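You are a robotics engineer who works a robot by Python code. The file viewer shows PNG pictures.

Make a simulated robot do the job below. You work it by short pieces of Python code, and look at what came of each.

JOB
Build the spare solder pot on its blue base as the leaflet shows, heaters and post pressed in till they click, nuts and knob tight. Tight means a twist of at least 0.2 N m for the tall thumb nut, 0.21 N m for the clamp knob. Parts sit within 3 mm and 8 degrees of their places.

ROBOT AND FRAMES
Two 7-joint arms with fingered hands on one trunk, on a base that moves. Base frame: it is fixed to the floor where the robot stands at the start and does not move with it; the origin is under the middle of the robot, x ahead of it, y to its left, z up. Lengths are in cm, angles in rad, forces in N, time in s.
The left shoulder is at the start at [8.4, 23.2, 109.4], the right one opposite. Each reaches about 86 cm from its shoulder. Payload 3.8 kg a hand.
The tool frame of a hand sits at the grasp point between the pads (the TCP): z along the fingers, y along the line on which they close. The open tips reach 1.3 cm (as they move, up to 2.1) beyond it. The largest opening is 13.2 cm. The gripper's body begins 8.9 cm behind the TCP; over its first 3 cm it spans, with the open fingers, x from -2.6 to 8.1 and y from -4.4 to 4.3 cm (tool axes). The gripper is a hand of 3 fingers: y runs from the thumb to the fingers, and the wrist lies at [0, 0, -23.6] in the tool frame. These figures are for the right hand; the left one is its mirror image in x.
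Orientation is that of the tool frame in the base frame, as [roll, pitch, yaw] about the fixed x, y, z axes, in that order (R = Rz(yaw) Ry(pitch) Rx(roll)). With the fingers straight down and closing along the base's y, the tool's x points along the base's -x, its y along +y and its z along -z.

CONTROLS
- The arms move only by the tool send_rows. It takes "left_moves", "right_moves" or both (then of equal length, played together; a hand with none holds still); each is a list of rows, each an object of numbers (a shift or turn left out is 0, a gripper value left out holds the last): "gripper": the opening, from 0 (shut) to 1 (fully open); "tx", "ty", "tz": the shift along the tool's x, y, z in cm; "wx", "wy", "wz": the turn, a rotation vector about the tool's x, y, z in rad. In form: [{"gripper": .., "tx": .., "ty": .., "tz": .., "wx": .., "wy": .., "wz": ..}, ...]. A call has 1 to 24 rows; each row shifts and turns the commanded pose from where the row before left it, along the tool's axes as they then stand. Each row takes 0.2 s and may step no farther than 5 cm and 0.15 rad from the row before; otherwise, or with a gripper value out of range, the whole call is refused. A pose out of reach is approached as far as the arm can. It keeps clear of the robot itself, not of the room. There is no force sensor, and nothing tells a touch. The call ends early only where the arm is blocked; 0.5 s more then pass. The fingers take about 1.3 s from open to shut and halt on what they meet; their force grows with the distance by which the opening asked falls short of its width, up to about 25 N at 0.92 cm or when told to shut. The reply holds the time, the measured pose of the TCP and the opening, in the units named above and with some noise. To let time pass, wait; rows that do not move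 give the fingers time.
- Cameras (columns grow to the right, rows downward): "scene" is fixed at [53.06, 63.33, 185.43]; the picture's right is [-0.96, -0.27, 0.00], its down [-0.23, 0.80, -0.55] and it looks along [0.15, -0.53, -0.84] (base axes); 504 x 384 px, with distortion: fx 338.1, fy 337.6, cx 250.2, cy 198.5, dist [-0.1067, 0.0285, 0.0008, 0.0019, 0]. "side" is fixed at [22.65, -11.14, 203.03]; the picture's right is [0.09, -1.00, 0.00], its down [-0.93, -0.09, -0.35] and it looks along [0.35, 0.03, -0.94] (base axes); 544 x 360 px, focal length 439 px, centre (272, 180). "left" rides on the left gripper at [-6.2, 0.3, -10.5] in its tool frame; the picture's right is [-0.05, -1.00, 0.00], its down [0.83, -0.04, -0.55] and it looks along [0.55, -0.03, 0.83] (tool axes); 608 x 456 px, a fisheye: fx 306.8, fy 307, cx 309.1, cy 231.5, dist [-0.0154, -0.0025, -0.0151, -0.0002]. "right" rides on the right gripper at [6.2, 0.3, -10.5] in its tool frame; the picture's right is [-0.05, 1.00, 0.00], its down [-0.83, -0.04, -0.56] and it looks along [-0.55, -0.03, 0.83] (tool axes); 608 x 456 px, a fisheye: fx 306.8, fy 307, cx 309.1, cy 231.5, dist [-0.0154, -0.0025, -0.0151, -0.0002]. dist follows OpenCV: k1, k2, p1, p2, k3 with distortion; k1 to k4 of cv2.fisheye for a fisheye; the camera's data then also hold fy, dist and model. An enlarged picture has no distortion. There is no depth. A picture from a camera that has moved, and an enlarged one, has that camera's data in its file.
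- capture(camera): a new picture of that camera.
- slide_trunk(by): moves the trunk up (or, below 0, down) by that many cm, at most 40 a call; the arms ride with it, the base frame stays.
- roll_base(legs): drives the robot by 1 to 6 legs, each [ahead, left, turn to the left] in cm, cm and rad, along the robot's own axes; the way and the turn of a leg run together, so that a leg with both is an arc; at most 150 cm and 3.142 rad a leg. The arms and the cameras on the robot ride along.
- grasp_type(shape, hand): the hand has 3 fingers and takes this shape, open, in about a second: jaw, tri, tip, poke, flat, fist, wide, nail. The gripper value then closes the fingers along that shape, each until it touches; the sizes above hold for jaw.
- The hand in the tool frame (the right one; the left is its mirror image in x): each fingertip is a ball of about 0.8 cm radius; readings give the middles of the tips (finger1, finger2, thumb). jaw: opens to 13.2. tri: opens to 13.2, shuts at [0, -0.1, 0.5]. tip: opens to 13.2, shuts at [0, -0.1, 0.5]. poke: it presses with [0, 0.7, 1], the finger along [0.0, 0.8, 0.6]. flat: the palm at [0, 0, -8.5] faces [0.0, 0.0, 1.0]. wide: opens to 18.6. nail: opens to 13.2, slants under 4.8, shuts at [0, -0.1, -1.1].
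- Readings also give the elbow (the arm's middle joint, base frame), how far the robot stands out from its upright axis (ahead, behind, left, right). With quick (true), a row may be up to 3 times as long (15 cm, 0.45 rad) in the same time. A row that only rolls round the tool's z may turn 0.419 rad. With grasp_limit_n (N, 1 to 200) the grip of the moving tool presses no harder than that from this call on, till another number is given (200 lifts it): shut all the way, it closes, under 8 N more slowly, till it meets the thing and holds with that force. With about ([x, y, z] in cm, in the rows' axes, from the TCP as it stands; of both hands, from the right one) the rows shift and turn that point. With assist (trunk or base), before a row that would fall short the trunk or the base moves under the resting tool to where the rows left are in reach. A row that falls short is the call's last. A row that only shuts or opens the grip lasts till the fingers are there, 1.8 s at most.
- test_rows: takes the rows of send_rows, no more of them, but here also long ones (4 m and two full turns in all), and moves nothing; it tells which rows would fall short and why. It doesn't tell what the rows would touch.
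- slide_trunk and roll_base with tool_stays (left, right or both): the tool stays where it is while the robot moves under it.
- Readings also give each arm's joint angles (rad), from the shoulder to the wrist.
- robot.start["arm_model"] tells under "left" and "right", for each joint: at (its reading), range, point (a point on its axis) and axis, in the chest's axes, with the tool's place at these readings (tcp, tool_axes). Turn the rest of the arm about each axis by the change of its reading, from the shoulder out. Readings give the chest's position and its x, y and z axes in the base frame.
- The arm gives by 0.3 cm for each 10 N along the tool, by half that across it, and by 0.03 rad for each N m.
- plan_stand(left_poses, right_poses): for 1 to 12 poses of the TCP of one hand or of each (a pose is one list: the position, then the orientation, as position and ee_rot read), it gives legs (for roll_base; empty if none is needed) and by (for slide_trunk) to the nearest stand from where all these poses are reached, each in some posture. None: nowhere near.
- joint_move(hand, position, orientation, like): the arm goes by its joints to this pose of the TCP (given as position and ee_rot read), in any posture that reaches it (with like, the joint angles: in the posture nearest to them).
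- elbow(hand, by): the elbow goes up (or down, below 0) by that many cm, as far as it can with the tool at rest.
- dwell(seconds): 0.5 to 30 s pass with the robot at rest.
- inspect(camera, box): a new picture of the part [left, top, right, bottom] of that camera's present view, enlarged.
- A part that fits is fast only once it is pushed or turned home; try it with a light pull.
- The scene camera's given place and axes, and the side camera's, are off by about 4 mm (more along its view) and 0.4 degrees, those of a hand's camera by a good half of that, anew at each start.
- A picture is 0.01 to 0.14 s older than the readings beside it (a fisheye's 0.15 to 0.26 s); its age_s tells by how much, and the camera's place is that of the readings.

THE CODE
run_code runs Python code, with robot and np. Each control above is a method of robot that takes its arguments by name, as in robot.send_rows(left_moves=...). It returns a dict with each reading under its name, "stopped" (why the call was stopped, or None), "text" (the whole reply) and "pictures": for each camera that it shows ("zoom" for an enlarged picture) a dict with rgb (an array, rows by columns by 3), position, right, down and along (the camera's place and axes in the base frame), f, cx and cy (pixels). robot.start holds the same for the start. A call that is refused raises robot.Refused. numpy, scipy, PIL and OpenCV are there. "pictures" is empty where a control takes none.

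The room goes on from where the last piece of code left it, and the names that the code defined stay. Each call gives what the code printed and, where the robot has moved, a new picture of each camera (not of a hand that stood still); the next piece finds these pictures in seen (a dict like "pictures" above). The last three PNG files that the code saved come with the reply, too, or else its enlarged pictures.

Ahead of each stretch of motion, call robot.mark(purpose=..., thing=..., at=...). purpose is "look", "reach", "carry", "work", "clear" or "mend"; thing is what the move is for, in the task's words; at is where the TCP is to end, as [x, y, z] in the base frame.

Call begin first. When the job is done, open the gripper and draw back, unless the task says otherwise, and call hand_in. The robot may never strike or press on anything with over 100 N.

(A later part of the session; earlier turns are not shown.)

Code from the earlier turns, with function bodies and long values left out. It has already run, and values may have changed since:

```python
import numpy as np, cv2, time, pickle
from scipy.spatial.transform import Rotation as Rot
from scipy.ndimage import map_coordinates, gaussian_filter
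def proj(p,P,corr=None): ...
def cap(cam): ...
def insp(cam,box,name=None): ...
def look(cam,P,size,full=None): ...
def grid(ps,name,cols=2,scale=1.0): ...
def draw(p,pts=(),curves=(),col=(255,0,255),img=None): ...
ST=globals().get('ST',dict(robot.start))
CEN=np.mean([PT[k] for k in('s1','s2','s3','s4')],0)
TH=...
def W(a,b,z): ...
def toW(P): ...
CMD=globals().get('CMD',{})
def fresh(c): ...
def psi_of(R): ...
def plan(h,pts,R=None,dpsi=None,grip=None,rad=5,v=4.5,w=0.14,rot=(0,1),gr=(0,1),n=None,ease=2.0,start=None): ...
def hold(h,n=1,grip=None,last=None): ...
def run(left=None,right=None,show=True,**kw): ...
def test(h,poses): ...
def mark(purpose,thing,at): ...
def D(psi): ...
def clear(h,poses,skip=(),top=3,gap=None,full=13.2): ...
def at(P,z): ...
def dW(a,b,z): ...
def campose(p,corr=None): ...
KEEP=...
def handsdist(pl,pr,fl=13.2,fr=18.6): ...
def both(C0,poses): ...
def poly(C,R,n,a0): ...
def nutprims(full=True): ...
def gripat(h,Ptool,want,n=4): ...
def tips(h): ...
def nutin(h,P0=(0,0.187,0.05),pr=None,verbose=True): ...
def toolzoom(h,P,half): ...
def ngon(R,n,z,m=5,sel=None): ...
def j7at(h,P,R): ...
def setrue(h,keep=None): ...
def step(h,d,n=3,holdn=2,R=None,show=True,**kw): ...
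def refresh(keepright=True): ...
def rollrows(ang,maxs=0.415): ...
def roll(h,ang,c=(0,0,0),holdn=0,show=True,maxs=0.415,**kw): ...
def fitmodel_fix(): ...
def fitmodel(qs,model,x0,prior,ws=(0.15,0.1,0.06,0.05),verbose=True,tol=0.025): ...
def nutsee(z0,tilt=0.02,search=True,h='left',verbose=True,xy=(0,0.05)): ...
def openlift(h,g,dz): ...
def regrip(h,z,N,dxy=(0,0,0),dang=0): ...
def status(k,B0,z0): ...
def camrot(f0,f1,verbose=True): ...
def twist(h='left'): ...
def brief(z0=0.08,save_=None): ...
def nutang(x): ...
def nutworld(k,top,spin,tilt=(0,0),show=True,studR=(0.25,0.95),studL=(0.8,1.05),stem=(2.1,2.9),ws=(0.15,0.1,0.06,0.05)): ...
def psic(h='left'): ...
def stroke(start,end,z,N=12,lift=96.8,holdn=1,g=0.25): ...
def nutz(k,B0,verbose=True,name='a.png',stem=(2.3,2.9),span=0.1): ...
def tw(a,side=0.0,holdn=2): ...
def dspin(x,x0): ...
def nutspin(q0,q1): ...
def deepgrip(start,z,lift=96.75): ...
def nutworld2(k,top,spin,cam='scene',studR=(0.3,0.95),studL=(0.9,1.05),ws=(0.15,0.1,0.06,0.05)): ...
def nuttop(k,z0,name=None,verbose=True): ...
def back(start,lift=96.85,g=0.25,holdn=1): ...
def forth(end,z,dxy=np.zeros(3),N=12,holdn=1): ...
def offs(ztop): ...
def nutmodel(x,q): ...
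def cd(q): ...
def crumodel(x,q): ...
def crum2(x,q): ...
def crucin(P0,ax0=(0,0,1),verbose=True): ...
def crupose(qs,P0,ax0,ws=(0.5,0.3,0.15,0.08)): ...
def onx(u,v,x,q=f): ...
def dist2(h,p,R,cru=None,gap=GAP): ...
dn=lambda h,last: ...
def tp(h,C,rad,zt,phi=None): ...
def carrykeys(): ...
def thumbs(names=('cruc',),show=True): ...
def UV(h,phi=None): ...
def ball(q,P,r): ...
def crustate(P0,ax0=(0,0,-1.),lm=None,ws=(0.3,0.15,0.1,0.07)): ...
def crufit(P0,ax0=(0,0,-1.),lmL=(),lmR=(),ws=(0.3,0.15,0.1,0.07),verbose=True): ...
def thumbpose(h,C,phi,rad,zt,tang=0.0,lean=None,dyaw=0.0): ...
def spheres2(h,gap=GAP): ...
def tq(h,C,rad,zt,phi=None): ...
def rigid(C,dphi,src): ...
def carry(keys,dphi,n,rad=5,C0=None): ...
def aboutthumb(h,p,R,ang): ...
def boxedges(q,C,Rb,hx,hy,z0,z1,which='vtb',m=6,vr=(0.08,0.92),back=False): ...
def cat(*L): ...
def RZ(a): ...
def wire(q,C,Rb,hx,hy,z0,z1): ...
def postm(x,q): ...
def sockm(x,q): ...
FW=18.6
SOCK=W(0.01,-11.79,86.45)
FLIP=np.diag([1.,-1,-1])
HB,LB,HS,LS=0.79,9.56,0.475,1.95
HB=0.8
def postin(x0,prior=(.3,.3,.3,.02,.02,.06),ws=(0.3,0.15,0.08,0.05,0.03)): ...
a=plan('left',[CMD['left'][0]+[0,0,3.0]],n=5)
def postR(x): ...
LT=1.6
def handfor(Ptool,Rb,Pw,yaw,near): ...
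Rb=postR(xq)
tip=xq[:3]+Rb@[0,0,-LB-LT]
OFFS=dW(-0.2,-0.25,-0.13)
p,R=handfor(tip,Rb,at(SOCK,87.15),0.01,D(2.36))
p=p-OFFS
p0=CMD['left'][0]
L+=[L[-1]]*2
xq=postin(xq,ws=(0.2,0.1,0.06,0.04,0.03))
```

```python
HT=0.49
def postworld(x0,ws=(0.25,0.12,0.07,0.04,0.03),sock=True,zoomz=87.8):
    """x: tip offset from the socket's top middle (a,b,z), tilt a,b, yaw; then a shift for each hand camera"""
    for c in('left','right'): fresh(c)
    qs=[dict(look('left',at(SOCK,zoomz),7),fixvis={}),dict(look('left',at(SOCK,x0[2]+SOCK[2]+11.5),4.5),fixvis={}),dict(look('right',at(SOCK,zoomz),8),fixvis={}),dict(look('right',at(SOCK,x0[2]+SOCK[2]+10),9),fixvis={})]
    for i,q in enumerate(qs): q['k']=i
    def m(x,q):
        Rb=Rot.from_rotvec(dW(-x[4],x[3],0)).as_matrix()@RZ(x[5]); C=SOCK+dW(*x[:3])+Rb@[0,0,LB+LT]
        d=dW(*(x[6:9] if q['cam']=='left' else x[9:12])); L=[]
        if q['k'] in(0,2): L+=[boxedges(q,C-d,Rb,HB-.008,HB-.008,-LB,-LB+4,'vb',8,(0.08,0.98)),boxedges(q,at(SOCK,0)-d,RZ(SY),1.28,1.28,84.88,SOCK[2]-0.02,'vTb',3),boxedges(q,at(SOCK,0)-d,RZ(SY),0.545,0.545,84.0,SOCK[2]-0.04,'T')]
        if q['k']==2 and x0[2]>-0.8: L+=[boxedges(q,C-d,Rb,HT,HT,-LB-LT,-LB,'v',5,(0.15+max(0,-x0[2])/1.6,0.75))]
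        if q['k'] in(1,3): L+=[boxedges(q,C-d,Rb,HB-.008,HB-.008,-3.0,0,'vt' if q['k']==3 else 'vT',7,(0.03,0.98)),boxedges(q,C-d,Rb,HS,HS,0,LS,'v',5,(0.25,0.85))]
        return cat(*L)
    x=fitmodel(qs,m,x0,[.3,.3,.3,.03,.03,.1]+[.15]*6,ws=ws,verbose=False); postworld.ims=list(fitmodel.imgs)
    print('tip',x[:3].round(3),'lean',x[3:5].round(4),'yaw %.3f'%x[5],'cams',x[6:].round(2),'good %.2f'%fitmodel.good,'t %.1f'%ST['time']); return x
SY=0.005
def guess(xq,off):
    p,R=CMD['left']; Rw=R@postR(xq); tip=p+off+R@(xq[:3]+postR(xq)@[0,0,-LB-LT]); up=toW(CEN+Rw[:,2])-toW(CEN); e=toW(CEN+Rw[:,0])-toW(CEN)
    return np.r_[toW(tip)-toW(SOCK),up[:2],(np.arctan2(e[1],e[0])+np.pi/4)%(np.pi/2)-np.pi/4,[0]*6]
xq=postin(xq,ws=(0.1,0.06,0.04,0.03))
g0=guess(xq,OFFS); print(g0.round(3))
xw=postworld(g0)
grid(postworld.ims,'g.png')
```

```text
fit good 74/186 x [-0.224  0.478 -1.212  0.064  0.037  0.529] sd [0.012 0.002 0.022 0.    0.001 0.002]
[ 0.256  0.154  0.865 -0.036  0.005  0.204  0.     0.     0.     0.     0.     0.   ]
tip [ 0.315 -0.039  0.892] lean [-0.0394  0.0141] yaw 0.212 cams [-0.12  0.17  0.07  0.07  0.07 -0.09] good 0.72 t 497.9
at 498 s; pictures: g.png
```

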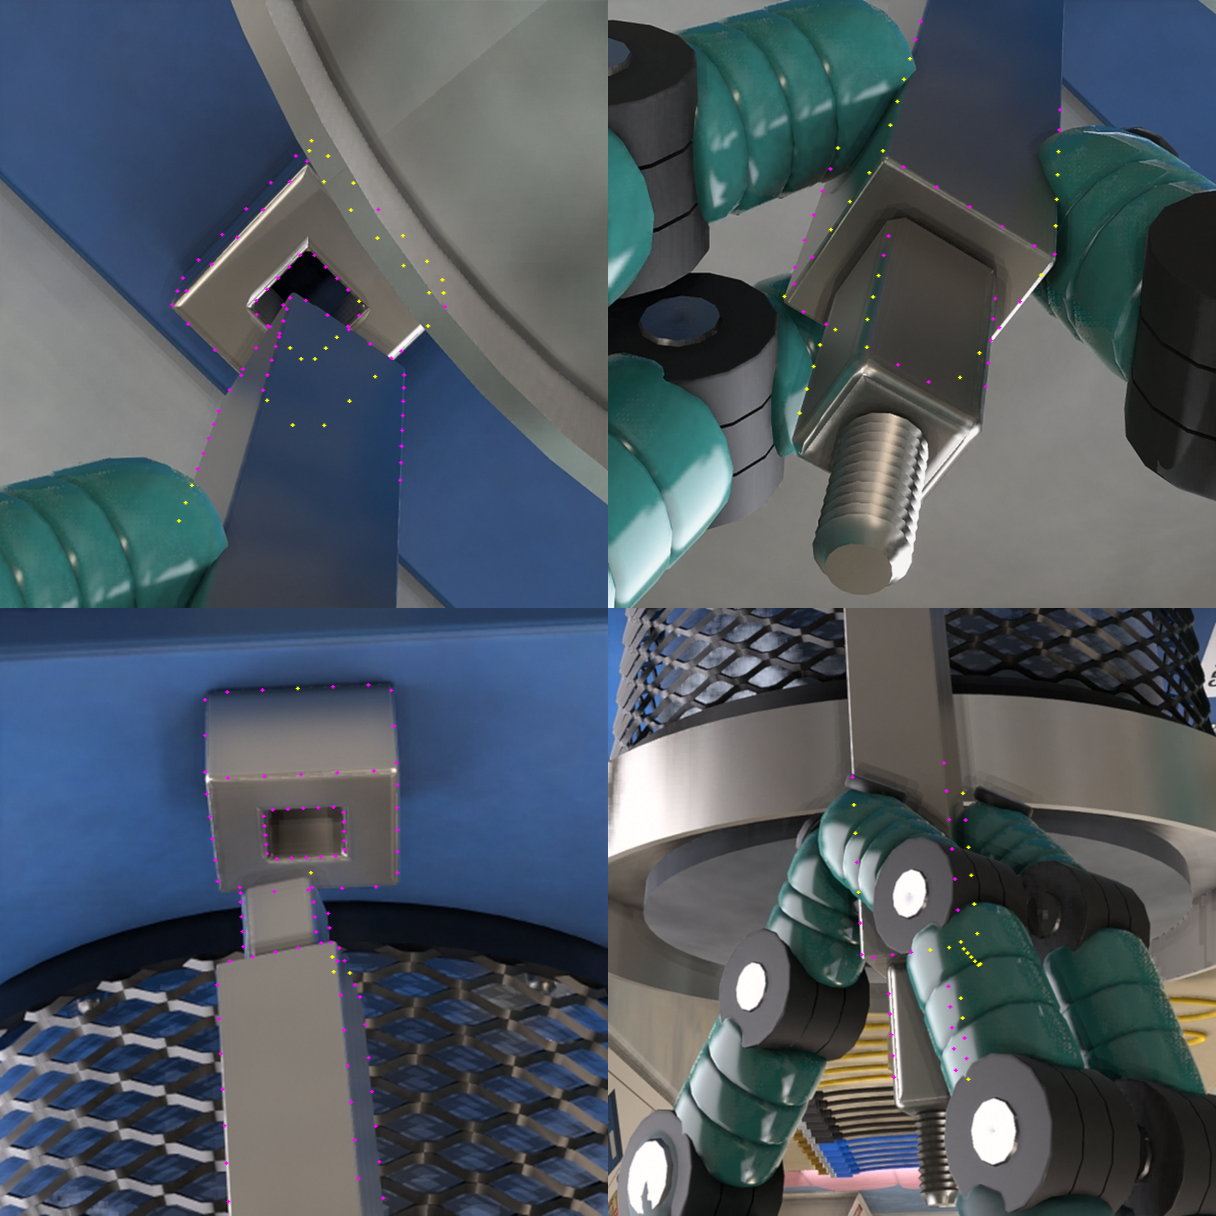

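```python
def postfix(xw,to,yaw=SY,lean=(0,0)):
    """commanded pose that takes the post's tip to 'to' (offset from the socket), upright"""
    Rb=Rot.from_rotvec(dW(-xw[4],xw[3],0)).as_matrix()@RZ(xw[5]); dR=Rot.from_rotvec(dW(-lean[1],lean[0],0)).as_matrix()@RZ(yaw)@Rb.T
    p,R=CMD['left']; tipc=p+R@(xq[:3]+postR(xq)@[0,0,-LB-LT])
    return tipc+dW(*(np.array(to)-xw[:3]))+dR@(p-tipc),dR@R
p,R=postfix(xw,(0,0,0.25))
a=plan('left',[p],R=R,n=4)
mark('carry','post',p)
run(left=a+[a[-1]]*2)
print(ST['left_fingertips'])
xq=postin(xq,ws=(0.15,0.1,0.06,0.04,0.03))
xw=postworld(np.r_[0,0,0.25,0,0,0.529-xq[5],[0]*6])
grid(postworld.ims,'g.png')
```

```text
left W[  0.48 -11.73  96.69] psi 2.102 tilt [-0.0722  0.0242] gap 0.67 | meas-cmd W[-0.12 -0.34 -0.02] rot [-0.005   0.002   0.0045] | q [ 2.41  0.37 -1.46  1.33 -1.1   1.54  1.98] t 499.2
[[-1.21, 1.36, 0.59], [1.27, 0.77, 0.34], [0.05, -1.09, 0.26]]
fit good 73/186 x [-0.261  0.461 -1.19   0.062  0.041  0.529] sd [0.012 0.002 0.021 0.    0.001 0.002]
tip [0.026 0.07  0.255] lean [ 0.0004 -0.0034] yaw 0.002 cams [-0.08  0.01 -0.15  0.08  0.1  -0.11] good 0.69 t 499.2
at 499 s; pictures: scene, left, side, g.png
```

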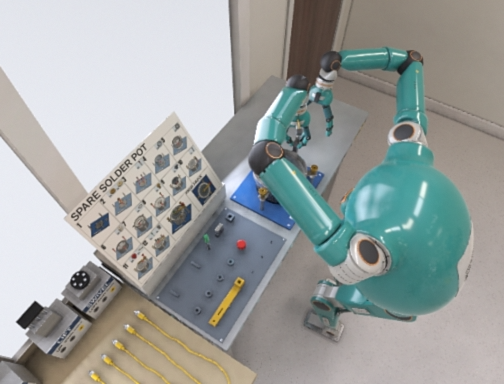

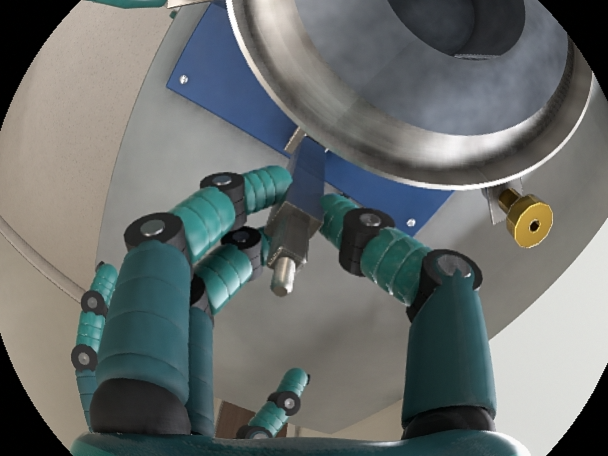

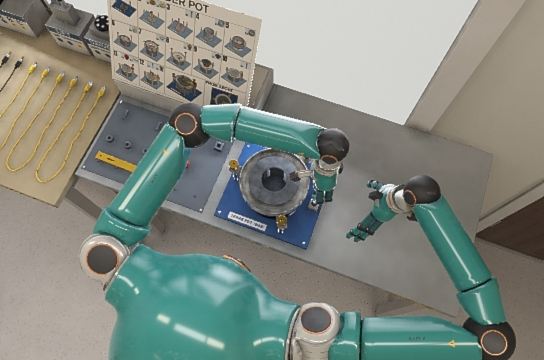

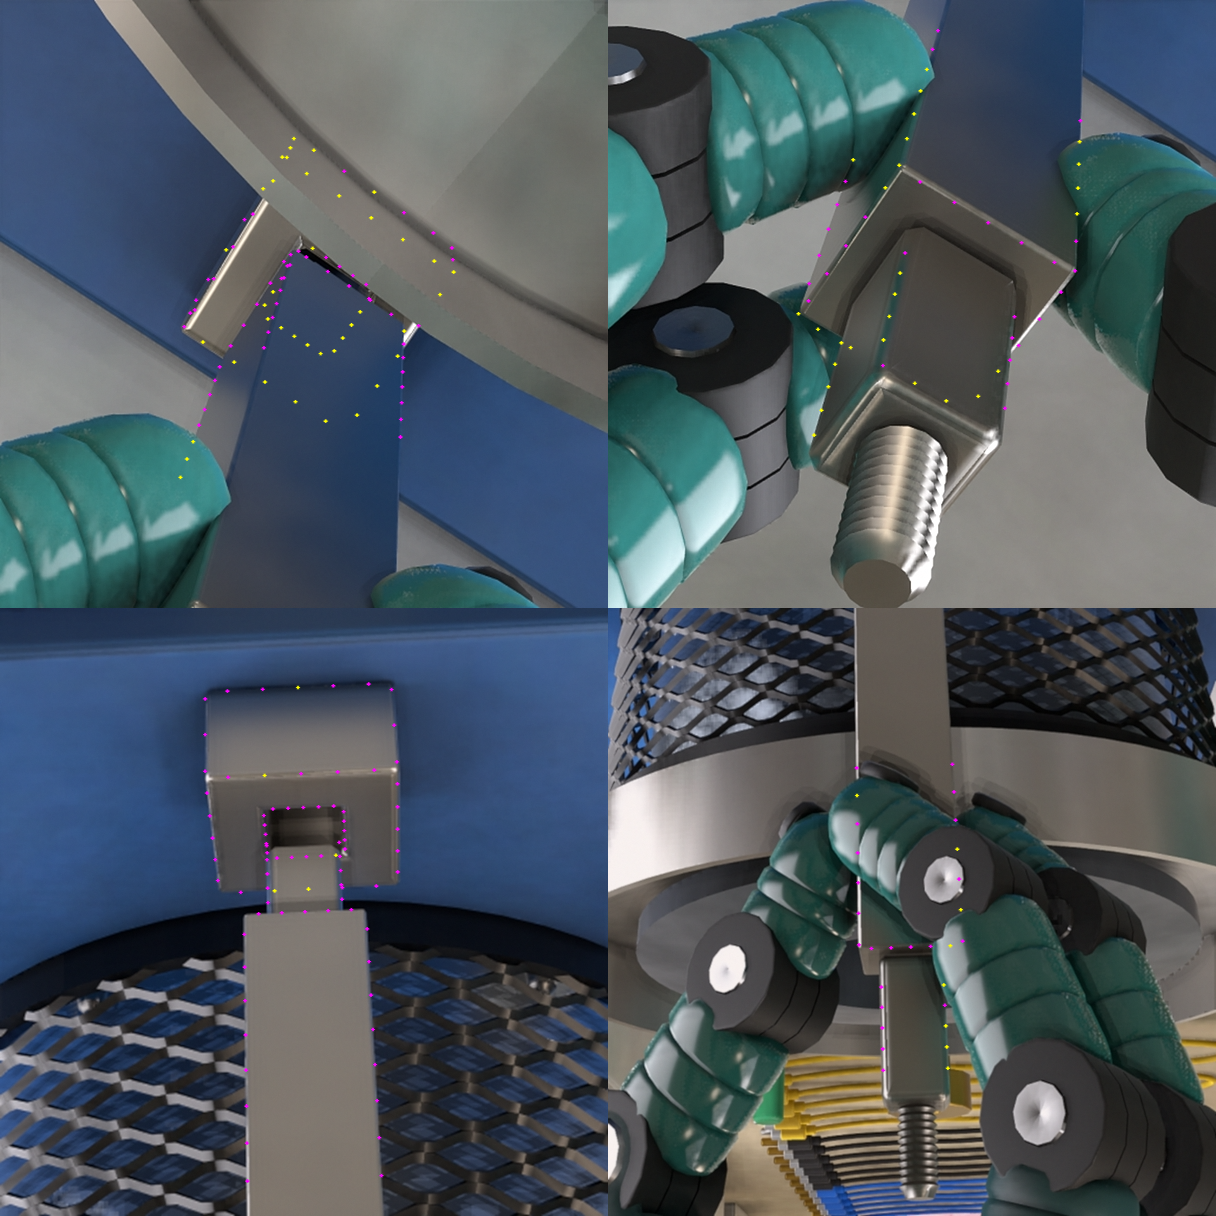

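```python
p,R=postfix(xw,(0,0.015,0.15),lean=(0,-0.002))
a=plan('left',[p,p+[0,0,-1.15]],R=R,n=6,rad=0.05,rot=(0,0.2))
mark('carry','post',a[-1][0])
run(left=a+[a[-1]]*2)
print(ST['left_fingertips'])
xq=postin(xq,ws=(0.15,0.1,0.06,0.04,0.03))
xw=postworld(np.r_[0,0,-1.0,0,0,0.529-xq[5],[0]*6],zoomz=87.3)
grid(postworld.ims,'g.png')
```

```text
left W[  0.49 -11.79  95.45] psi 2.103 tilt [-0.0719  0.0232] gap 0.66 | meas-cmd W[-0.08 -0.35 -0.01] rot [-0.0044  0.0018  0.0027] | q [ 2.4   0.37 -1.47  1.35 -1.12  1.52  1.99] t 500.9
[[-1.21, 1.36, 0.59], [1.22, 0.66, 0.43], [0.05, -1.09, 0.26]]
fit good 68/186 x [-0.244  0.464 -1.267  0.064  0.034  0.529] sd [0.014 0.002 0.025 0.001 0.001 0.002]
tip [-0.04   0.072 -1.021] lean [ 0.0021 -0.0095] yaw 0.005 cams [-0.03  0.06 -0.03  0.09  0.14 -0.15] good 0.62 t 500.9
at 501 s; pictures: scene, left, side, g.png
```

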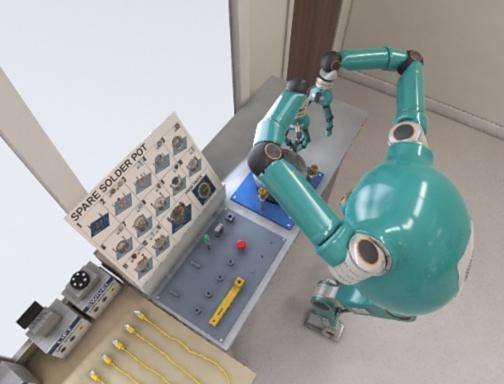

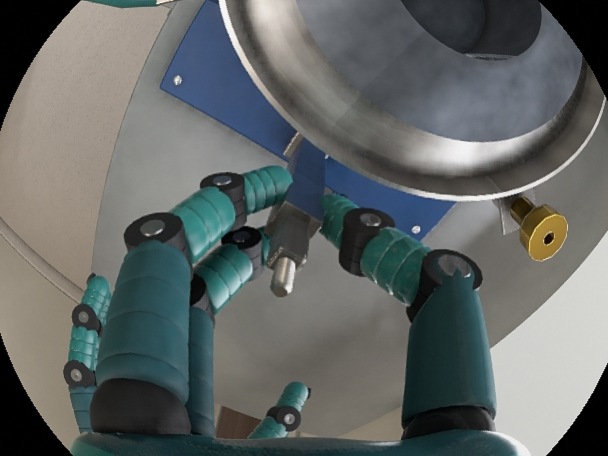

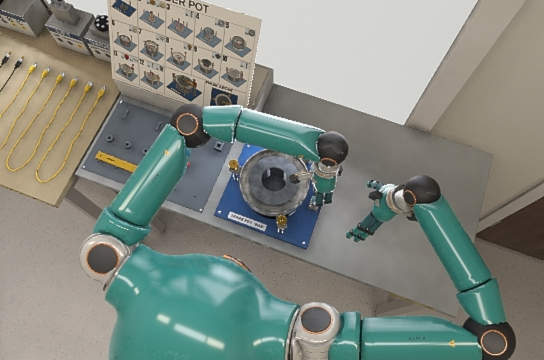

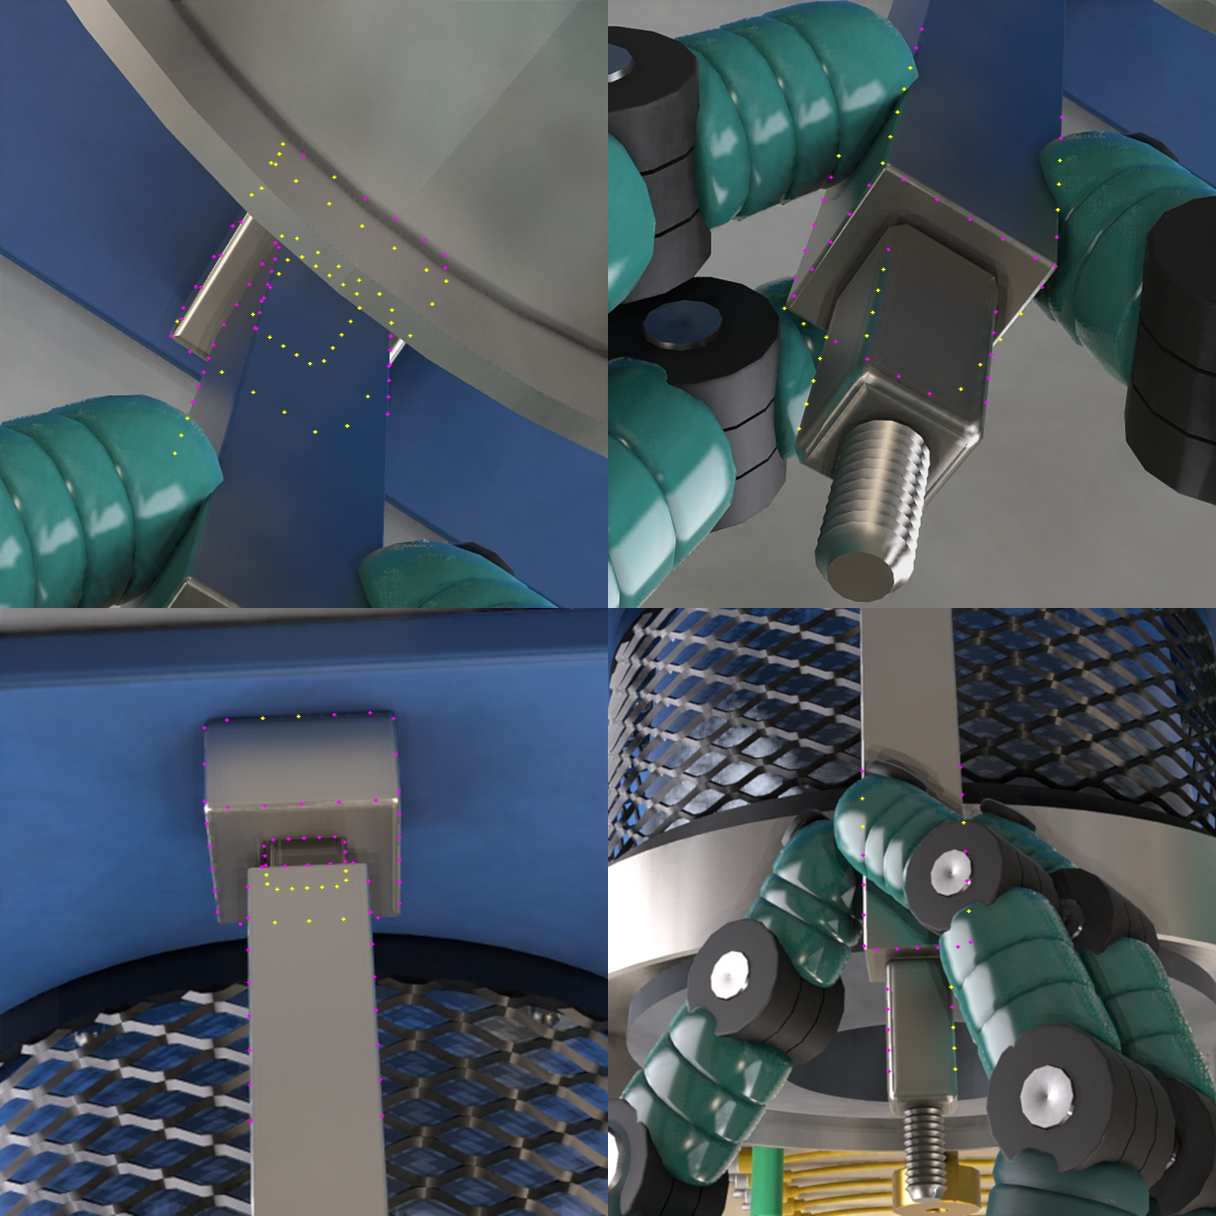

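```python
Z0=CMD['left'][0][2]
a=plan('left',[CMD['left'][0]+dW(0.0,0.04,-1.2)],n=6)
mark('work','post',a[-1][0])
run(left=a+[a[-1]]*3)
print(ST['left_fingertips'])
xq=postin(xq,ws=(0.3,0.15,0.1,0.06,0.04,0.03))
xw=postworld(np.r_[0,0,-1.55,0,0,0.529-xq[5],[0]*6],zoomz=87.0)
grid(postworld.ims[1:]+[look('right',at(SOCK,86.4),3.5)],'g.png')
```

```text
left W[  0.41 -11.88  94.66] psi 2.102 tilt [-0.0702  0.0206] gap 0.72 | meas-cmd W[-0.16 -0.48  0.4 ] rot [-0.0071  0.0001  0.0027] | q [ 2.39  0.37 -1.47  1.36 -1.13  1.5   2.  ] t 502.8
[[-1.2, 1.38, 0.52], [1.22, 0.66, 0.43], [0.05, -1.09, 0.26]]
fit good 66/186 x [-0.231  0.465 -1.326  0.062  0.033  0.526] sd [0.013 0.002 0.022 0.001 0.002 0.002]
tip [-0.018  0.035 -1.525] lean [ 0.0017 -0.0045] yaw 0.010 cams [-0.09  0.08  0.01  0.08  0.1  -0.08] good 0.57 t 502.8
at 503 s; pictures: scene, left, side, g.png
```

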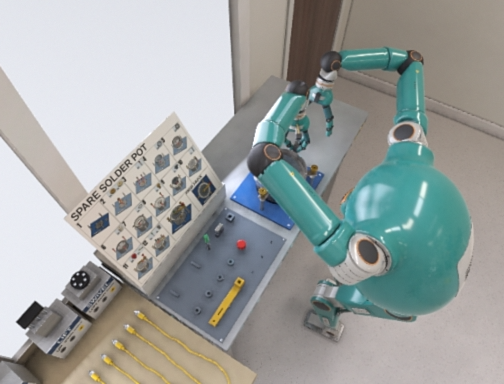

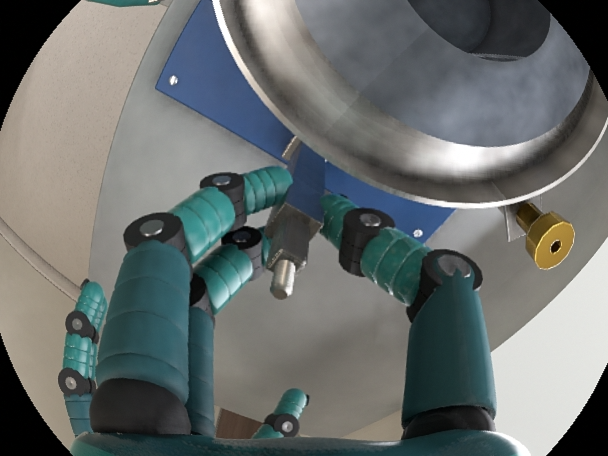

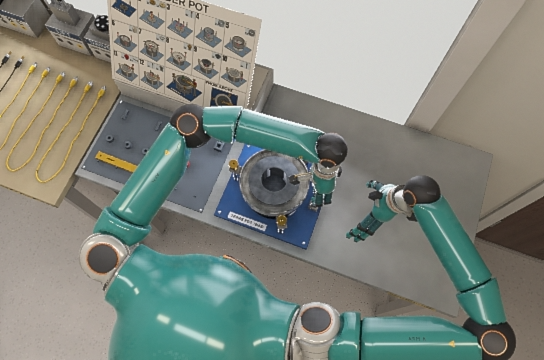

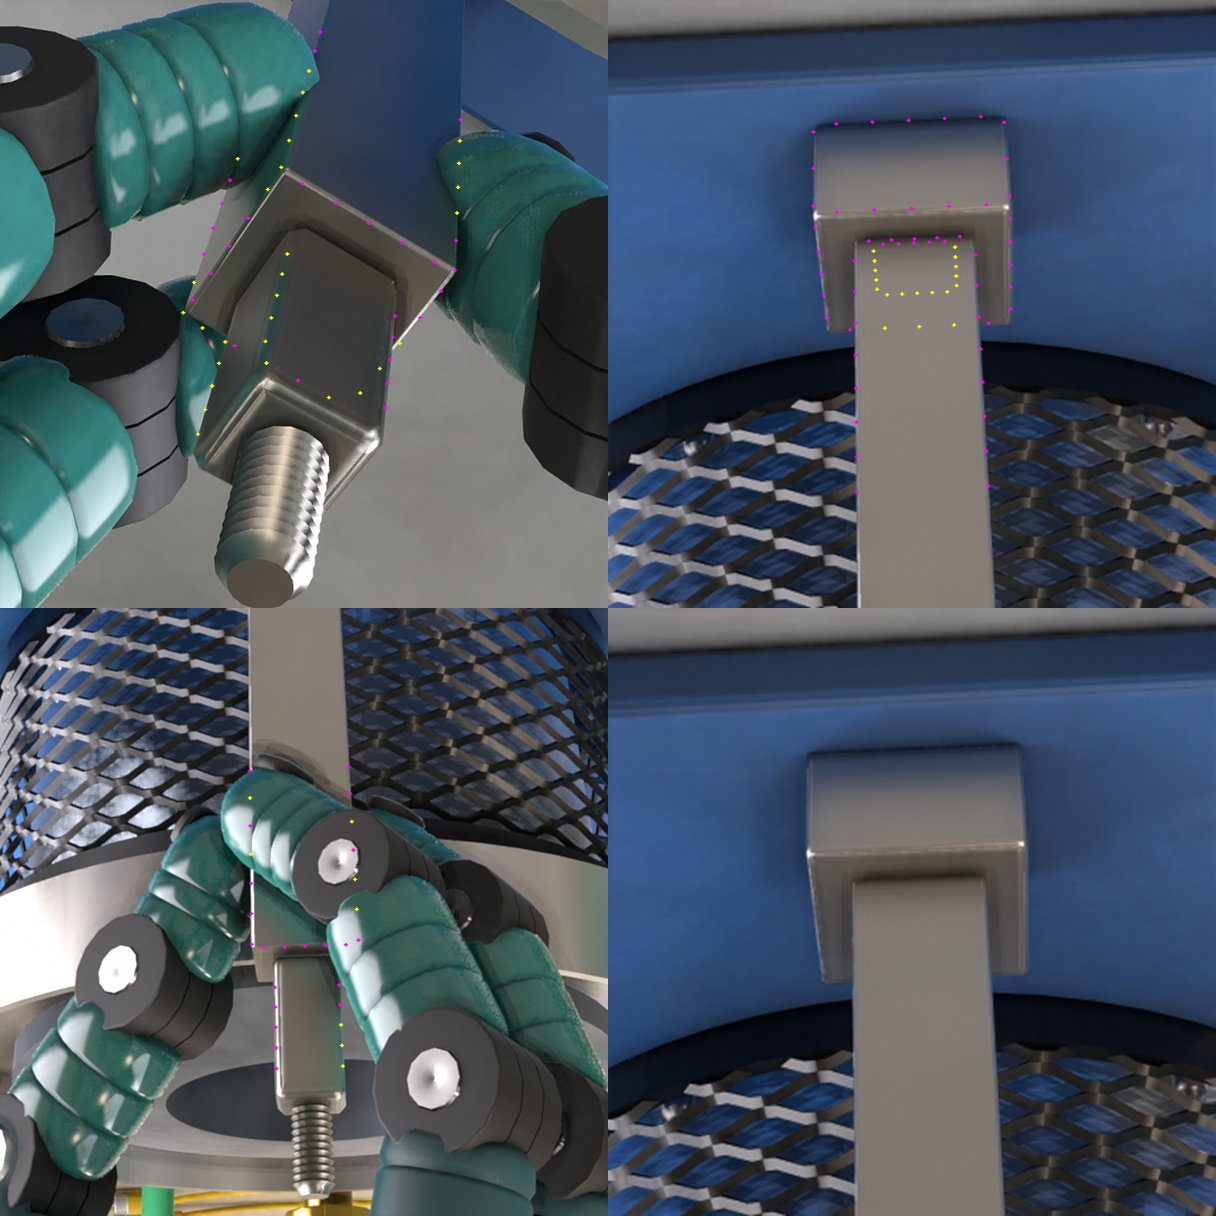

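```python
def edgez():
    fresh('right'); q=look('right',at(SOCK,86.6),3.5); g=gaussian_filter(q['rgb'].astype(float).mean(2),(0.8,3))
    out=[]
    for P,w in((at(SOCK,86.5)+dW(0,-0.8,0),0.45),(at(SOCK,86.45)+dW(0,-1.28,0),0.25),(at(SOCK,84.88)+dW(0,-1.28,0),0.3)):
        s=np.linspace(-w,w,181); v=0
        for da in np.linspace(-0.5,0.5,9):
            uv=proj(q,np.array([P+dW(da,0,t) for t in s])); v=v+map_coordinates(g,[uv[:,1]-.5,uv[:,0]-.5],order=1)
        d=np.gradient(v/9); out.append((round(s[np.argmax(d)],3),round(s[np.argmin(d)],3)))
    edgez.q=q; return out
print(edgez()); e0=edgez.q
a=plan('left',[CMD['left'][0]+dW(0,0.02,-0.35)],n=3)
mark('work','post',a[-1][0])
run(left=[(*CMD['left'],0)]+a+[a[-1]]*3,grasp_limit_n=200)
print(ST['left_fingertips']); print(edgez()); e1=edgez.q
xq=postin(xq,ws=(0.3,0.15,0.1,0.06,0.04,0.03))
grid([e0,e1],'g.png')
```

```text
[(np.float64(0.065), np.float64(-0.355)), (np.float64(-0.069), np.float64(0.1)), (np.float64(0.043), np.float64(-0.02))]
left W[  0.41 -11.89  94.76] psi 2.102 tilt [-0.0692  0.0167] gap 0.84 | meas-cmd W[-0.16 -0.51  0.85] rot [-0.0109 -0.001   0.0026] | q [ 2.38  0.37 -1.47  1.36 -1.13  1.5   2.  ] t 504.3
[[-1.2, 1.38, 0.52], [1.22, 0.66, 0.43], [-0.02, -0.98, 0.34]]
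[(np.float64(0.045), np.float64(-0.365)), (np.float64(-0.075), np.float64(0.094)), (np.float64(0.103), np.float64(-0.027))]
fit good 60/186 x [-0.259  0.498 -1.354  0.064  0.033  0.525] sd [0.012 0.002 0.02  0.001 0.001 0.002]
at 504 s; pictures: scene, side, g.png
```

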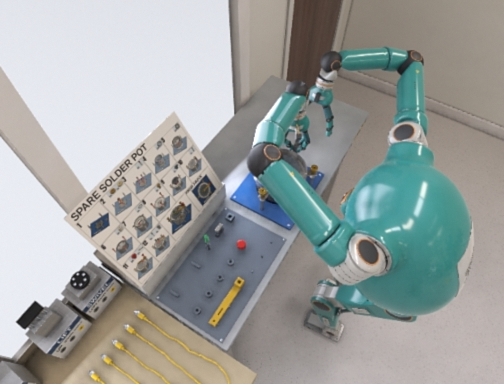

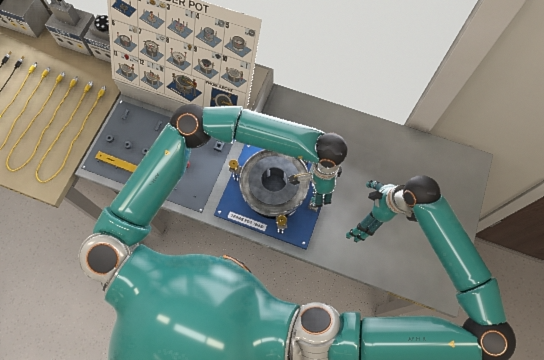

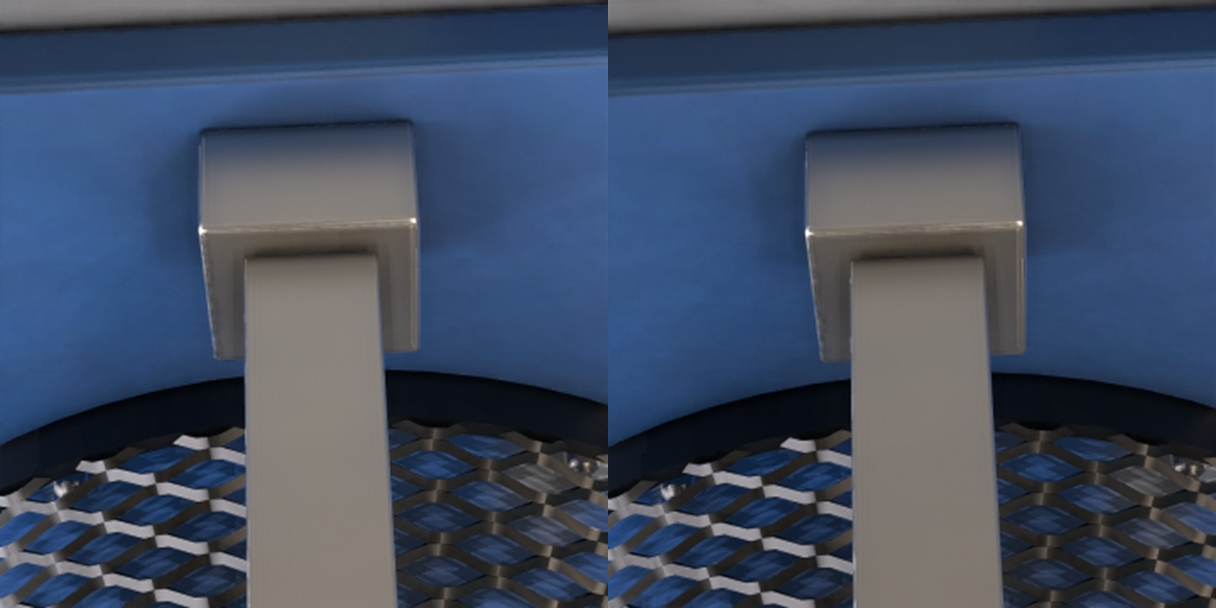

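```python
a=plan('left',[CMD['left'][0]+dW(0,0,1.2)],n=5)
mark('work','post',a[-1][0])
run(left=a+[a[-1]]*3)
print(ST['left_fingertips']); print(edgez()); e2=edgez.q
xq=postin(xq,ws=(0.3,0.15,0.1,0.06,0.04,0.03))
for i in range(3): upd_=cap('left'); print('cam-cmd z',round(upd_['position'][2]-(CMD['left'][0]+CMD['left'][1]@np.array([-6.2,0.3,-10.5]))[2],2))
grid([e1,e2],'g.png')
```

```text
left W[  0.39 -11.84  94.89] psi 2.102 tilt [-0.07    0.0237] gap 0.78 | meas-cmd W[-0.18 -0.46 -0.22] rot [-0.0039 -0.0001  0.0026] | q [ 2.39  0.37 -1.47  1.35 -1.13  1.5   2.  ] t 506.0
[[-1.2, 1.38, 0.52], [1.22, 0.66, 0.43], [-0.02, -0.98, 0.34]]
[(np.float64(0.05), np.float64(-0.355)), (np.float64(-0.069), np.float64(0.1)), (np.float64(0.043), np.float64(-0.023))]
fit good 64/186 x [-0.259  0.484 -1.224  0.062  0.039  0.524] sd [0.012 0.002 0.023 0.001 0.001 0.002]
cam-cmd z -0.28
cam-cmd z -0.28
cam-cmd z -0.28
at 506 s; pictures: scene, side, g.png
```

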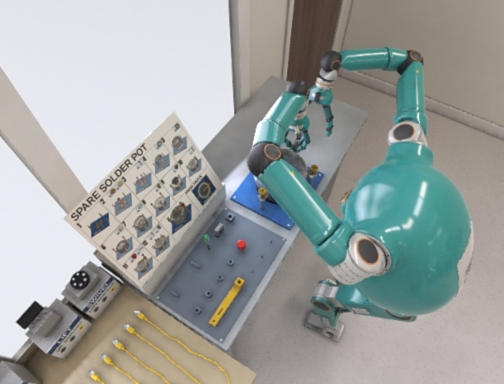

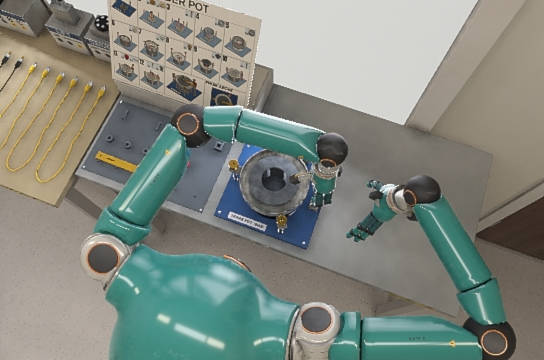

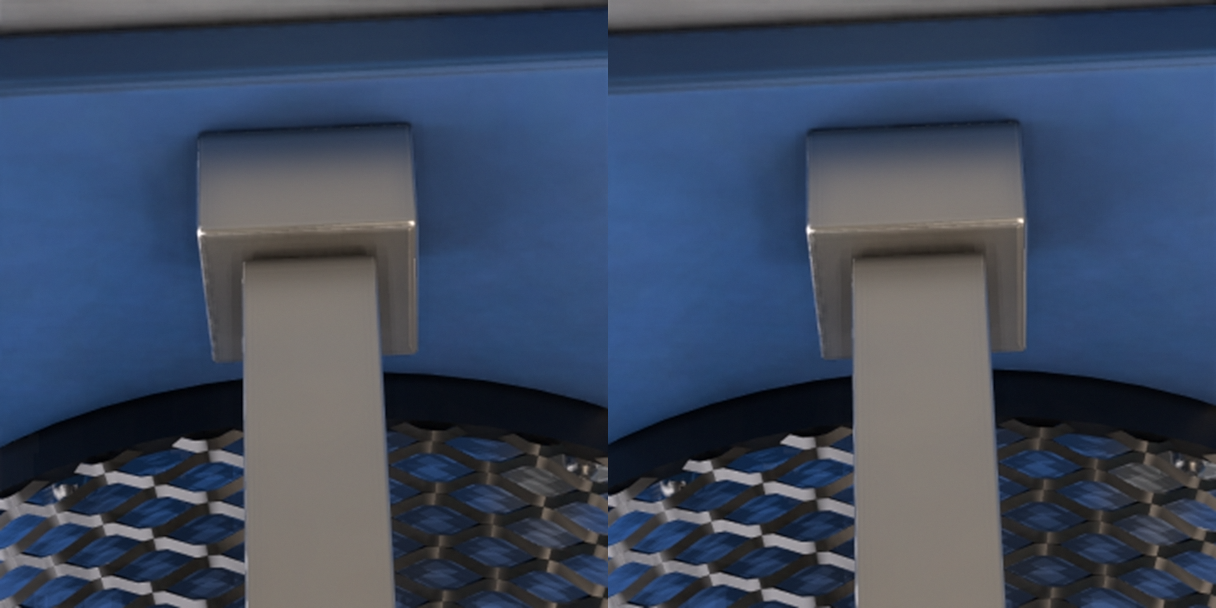

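```python
for c in('side','scene'): fresh(c)
KEEP['armS']=look('side',W(-7.6,44,85.5),14); KEEP['armC']=look('scene',W(-7.6,44,85.5),16)
KEEP['armS1']=look('side',W(-7.6,39.5,86),7); KEEP['armC1']=look('scene',W(-7.6,39.5,86),7);KEEP['armC2']=look('scene',W(-7.6,48.5,85),7)
grid([KEEP[k] for k in('armS','armC','armC1','armC2','arm4','armsq4')],'g.png',cols=3)
z1=insp('scene',[150,190,215,260]); z2=insp('scene',[110,215,175,285]); z3=insp('side',[140,60,250,125])
grid([z1,z2,z3],'a.png',cols=3)
```

```text
at 506 s; pictures: g.png, a.png
```

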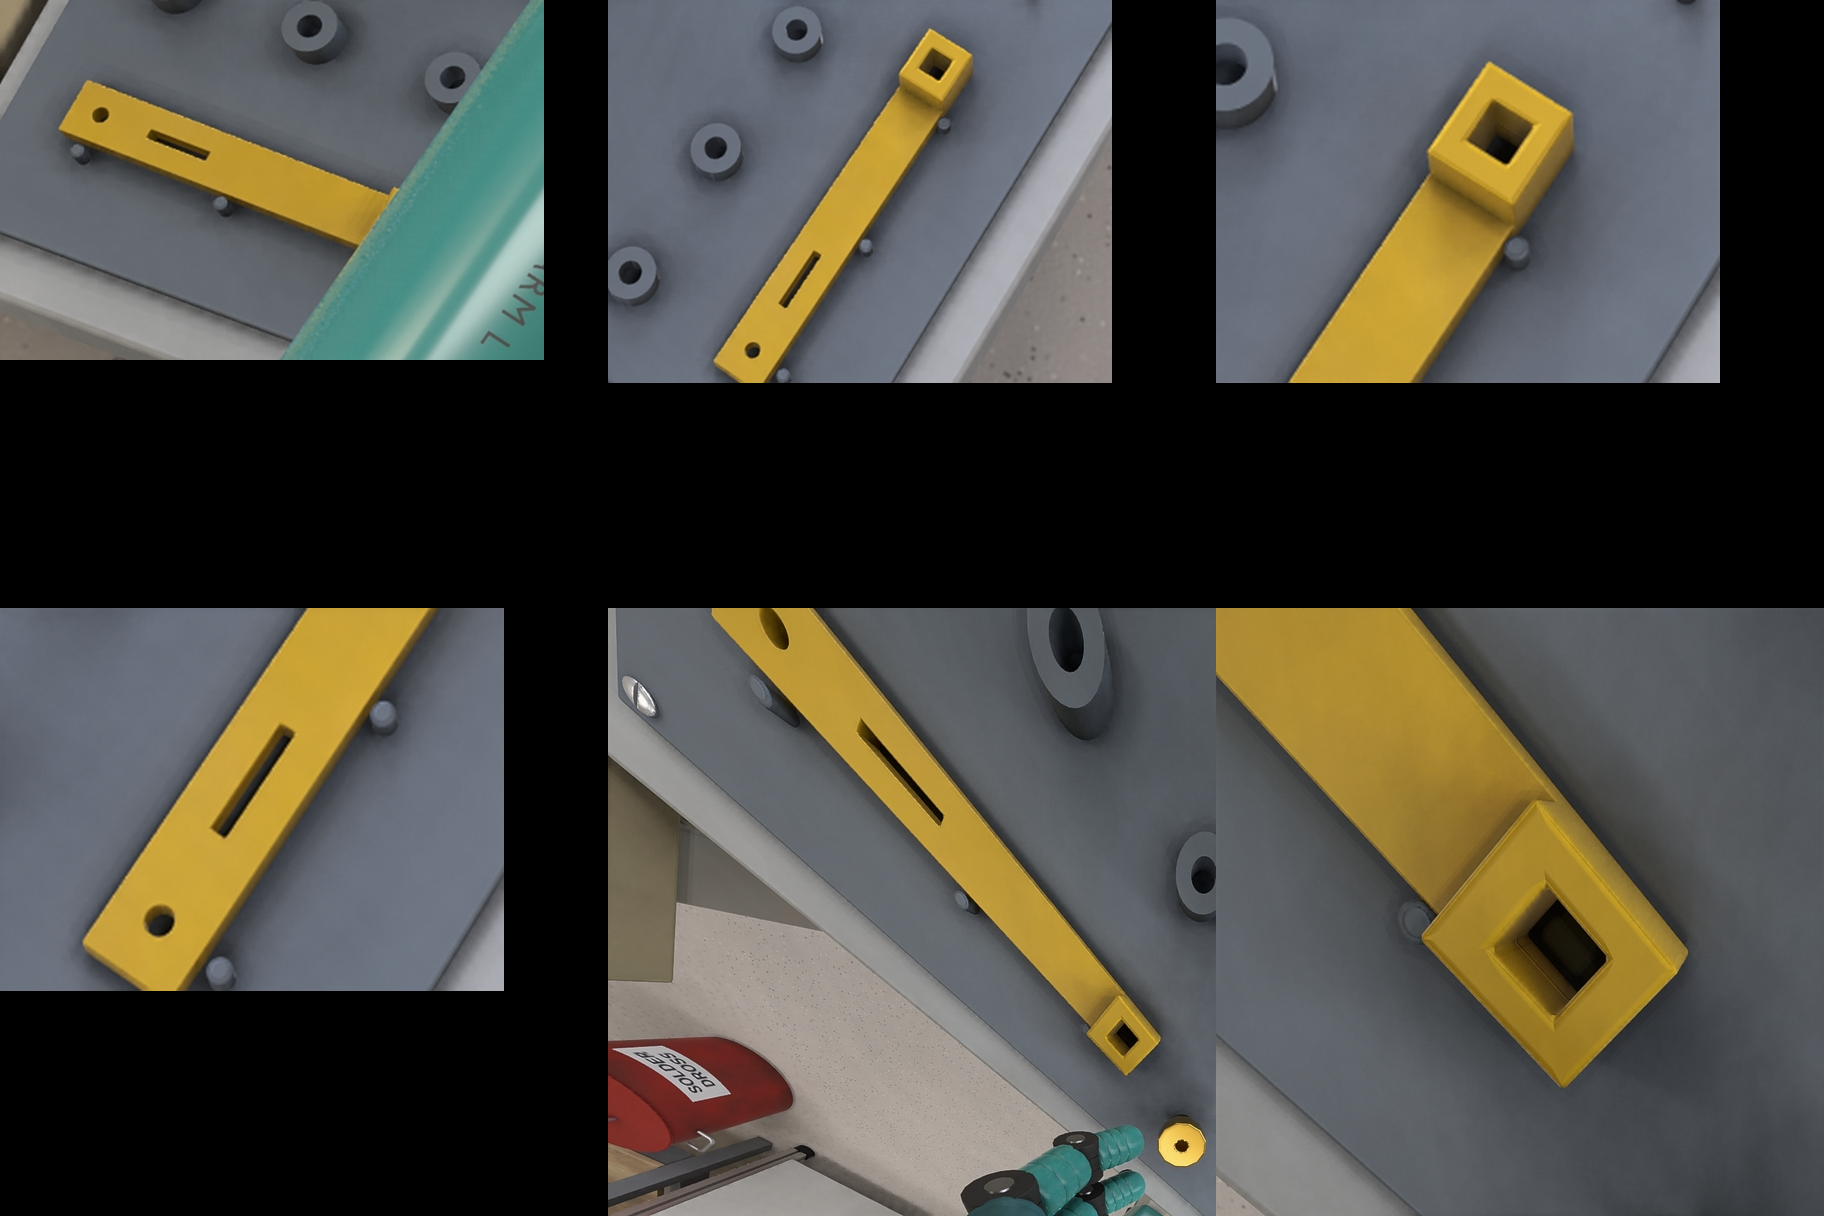

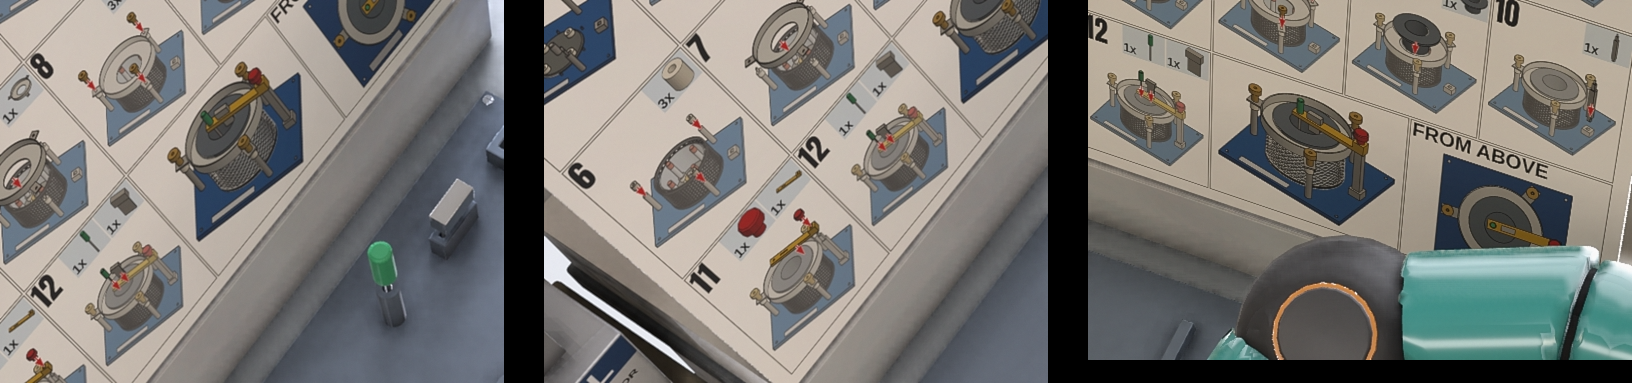

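```python
z1=insp('side',[180,72,212,94]); z2=insp('scene',[172,199,196,217]); z3=insp('scene',[132,238,156,258]); z4=insp('side',[140,68,172,90])
grid([z1,z2,z3,z4],'a.png',cols=2,scale=1.6)
def armm(x,q):
    # x: a,b,yaw, block half, block top, bar half, bar top, bar end, hole half
    C=W(x[0],x[1],0); Rb=RZ(x[2]); L=[boxedges(q,C,Rb,x[3],x[3],85.2,x[4],'vT',4),boxedges(q,C,Rb,x[8],x[8],84,x[4]-0.03,'T')]
    l=(x[7]-x[3])/2; X,N=boxedges(q,C+Rb@[0,x[3]+l,0],Rb,x[5],l,84.28,x[6],'Tb'); L.append((X,N))
    return cat(*L)
qs=[dict(KEEP[k],fixvis={}) for k in('armS','armC','armC1','armC2','arm4','armsq4','armsq3')]
for q in qs: print(q['cam'],toW(campose(q)[0]).round(1),q.get('true') is not None)
ims=[draw(q,curves=wire(q,W(-7.61,38.09,0),RZ(0),1.1,1.1,84.28,86.5)+wire(q,W(-7.61,38.09+7,0),RZ(0),1.0,6,84.28,85.0)) for q in qs]
grid(ims[:3]+ims[4:],'g.png',cols=3)
```

```text
side [-38.2 -13.9 202.9] False
scene [-28.5  65.4 185.4] False
scene [-28.5  65.4 185.4] False
scene [-28.5  65.4 185.4] False
left [ -4.6  37.4 100.5] True
left [ -4.6  37.4 100.5] True
left [ -4.6  31.3 100.4] True
at 506 s; pictures: a.png, g.png
```

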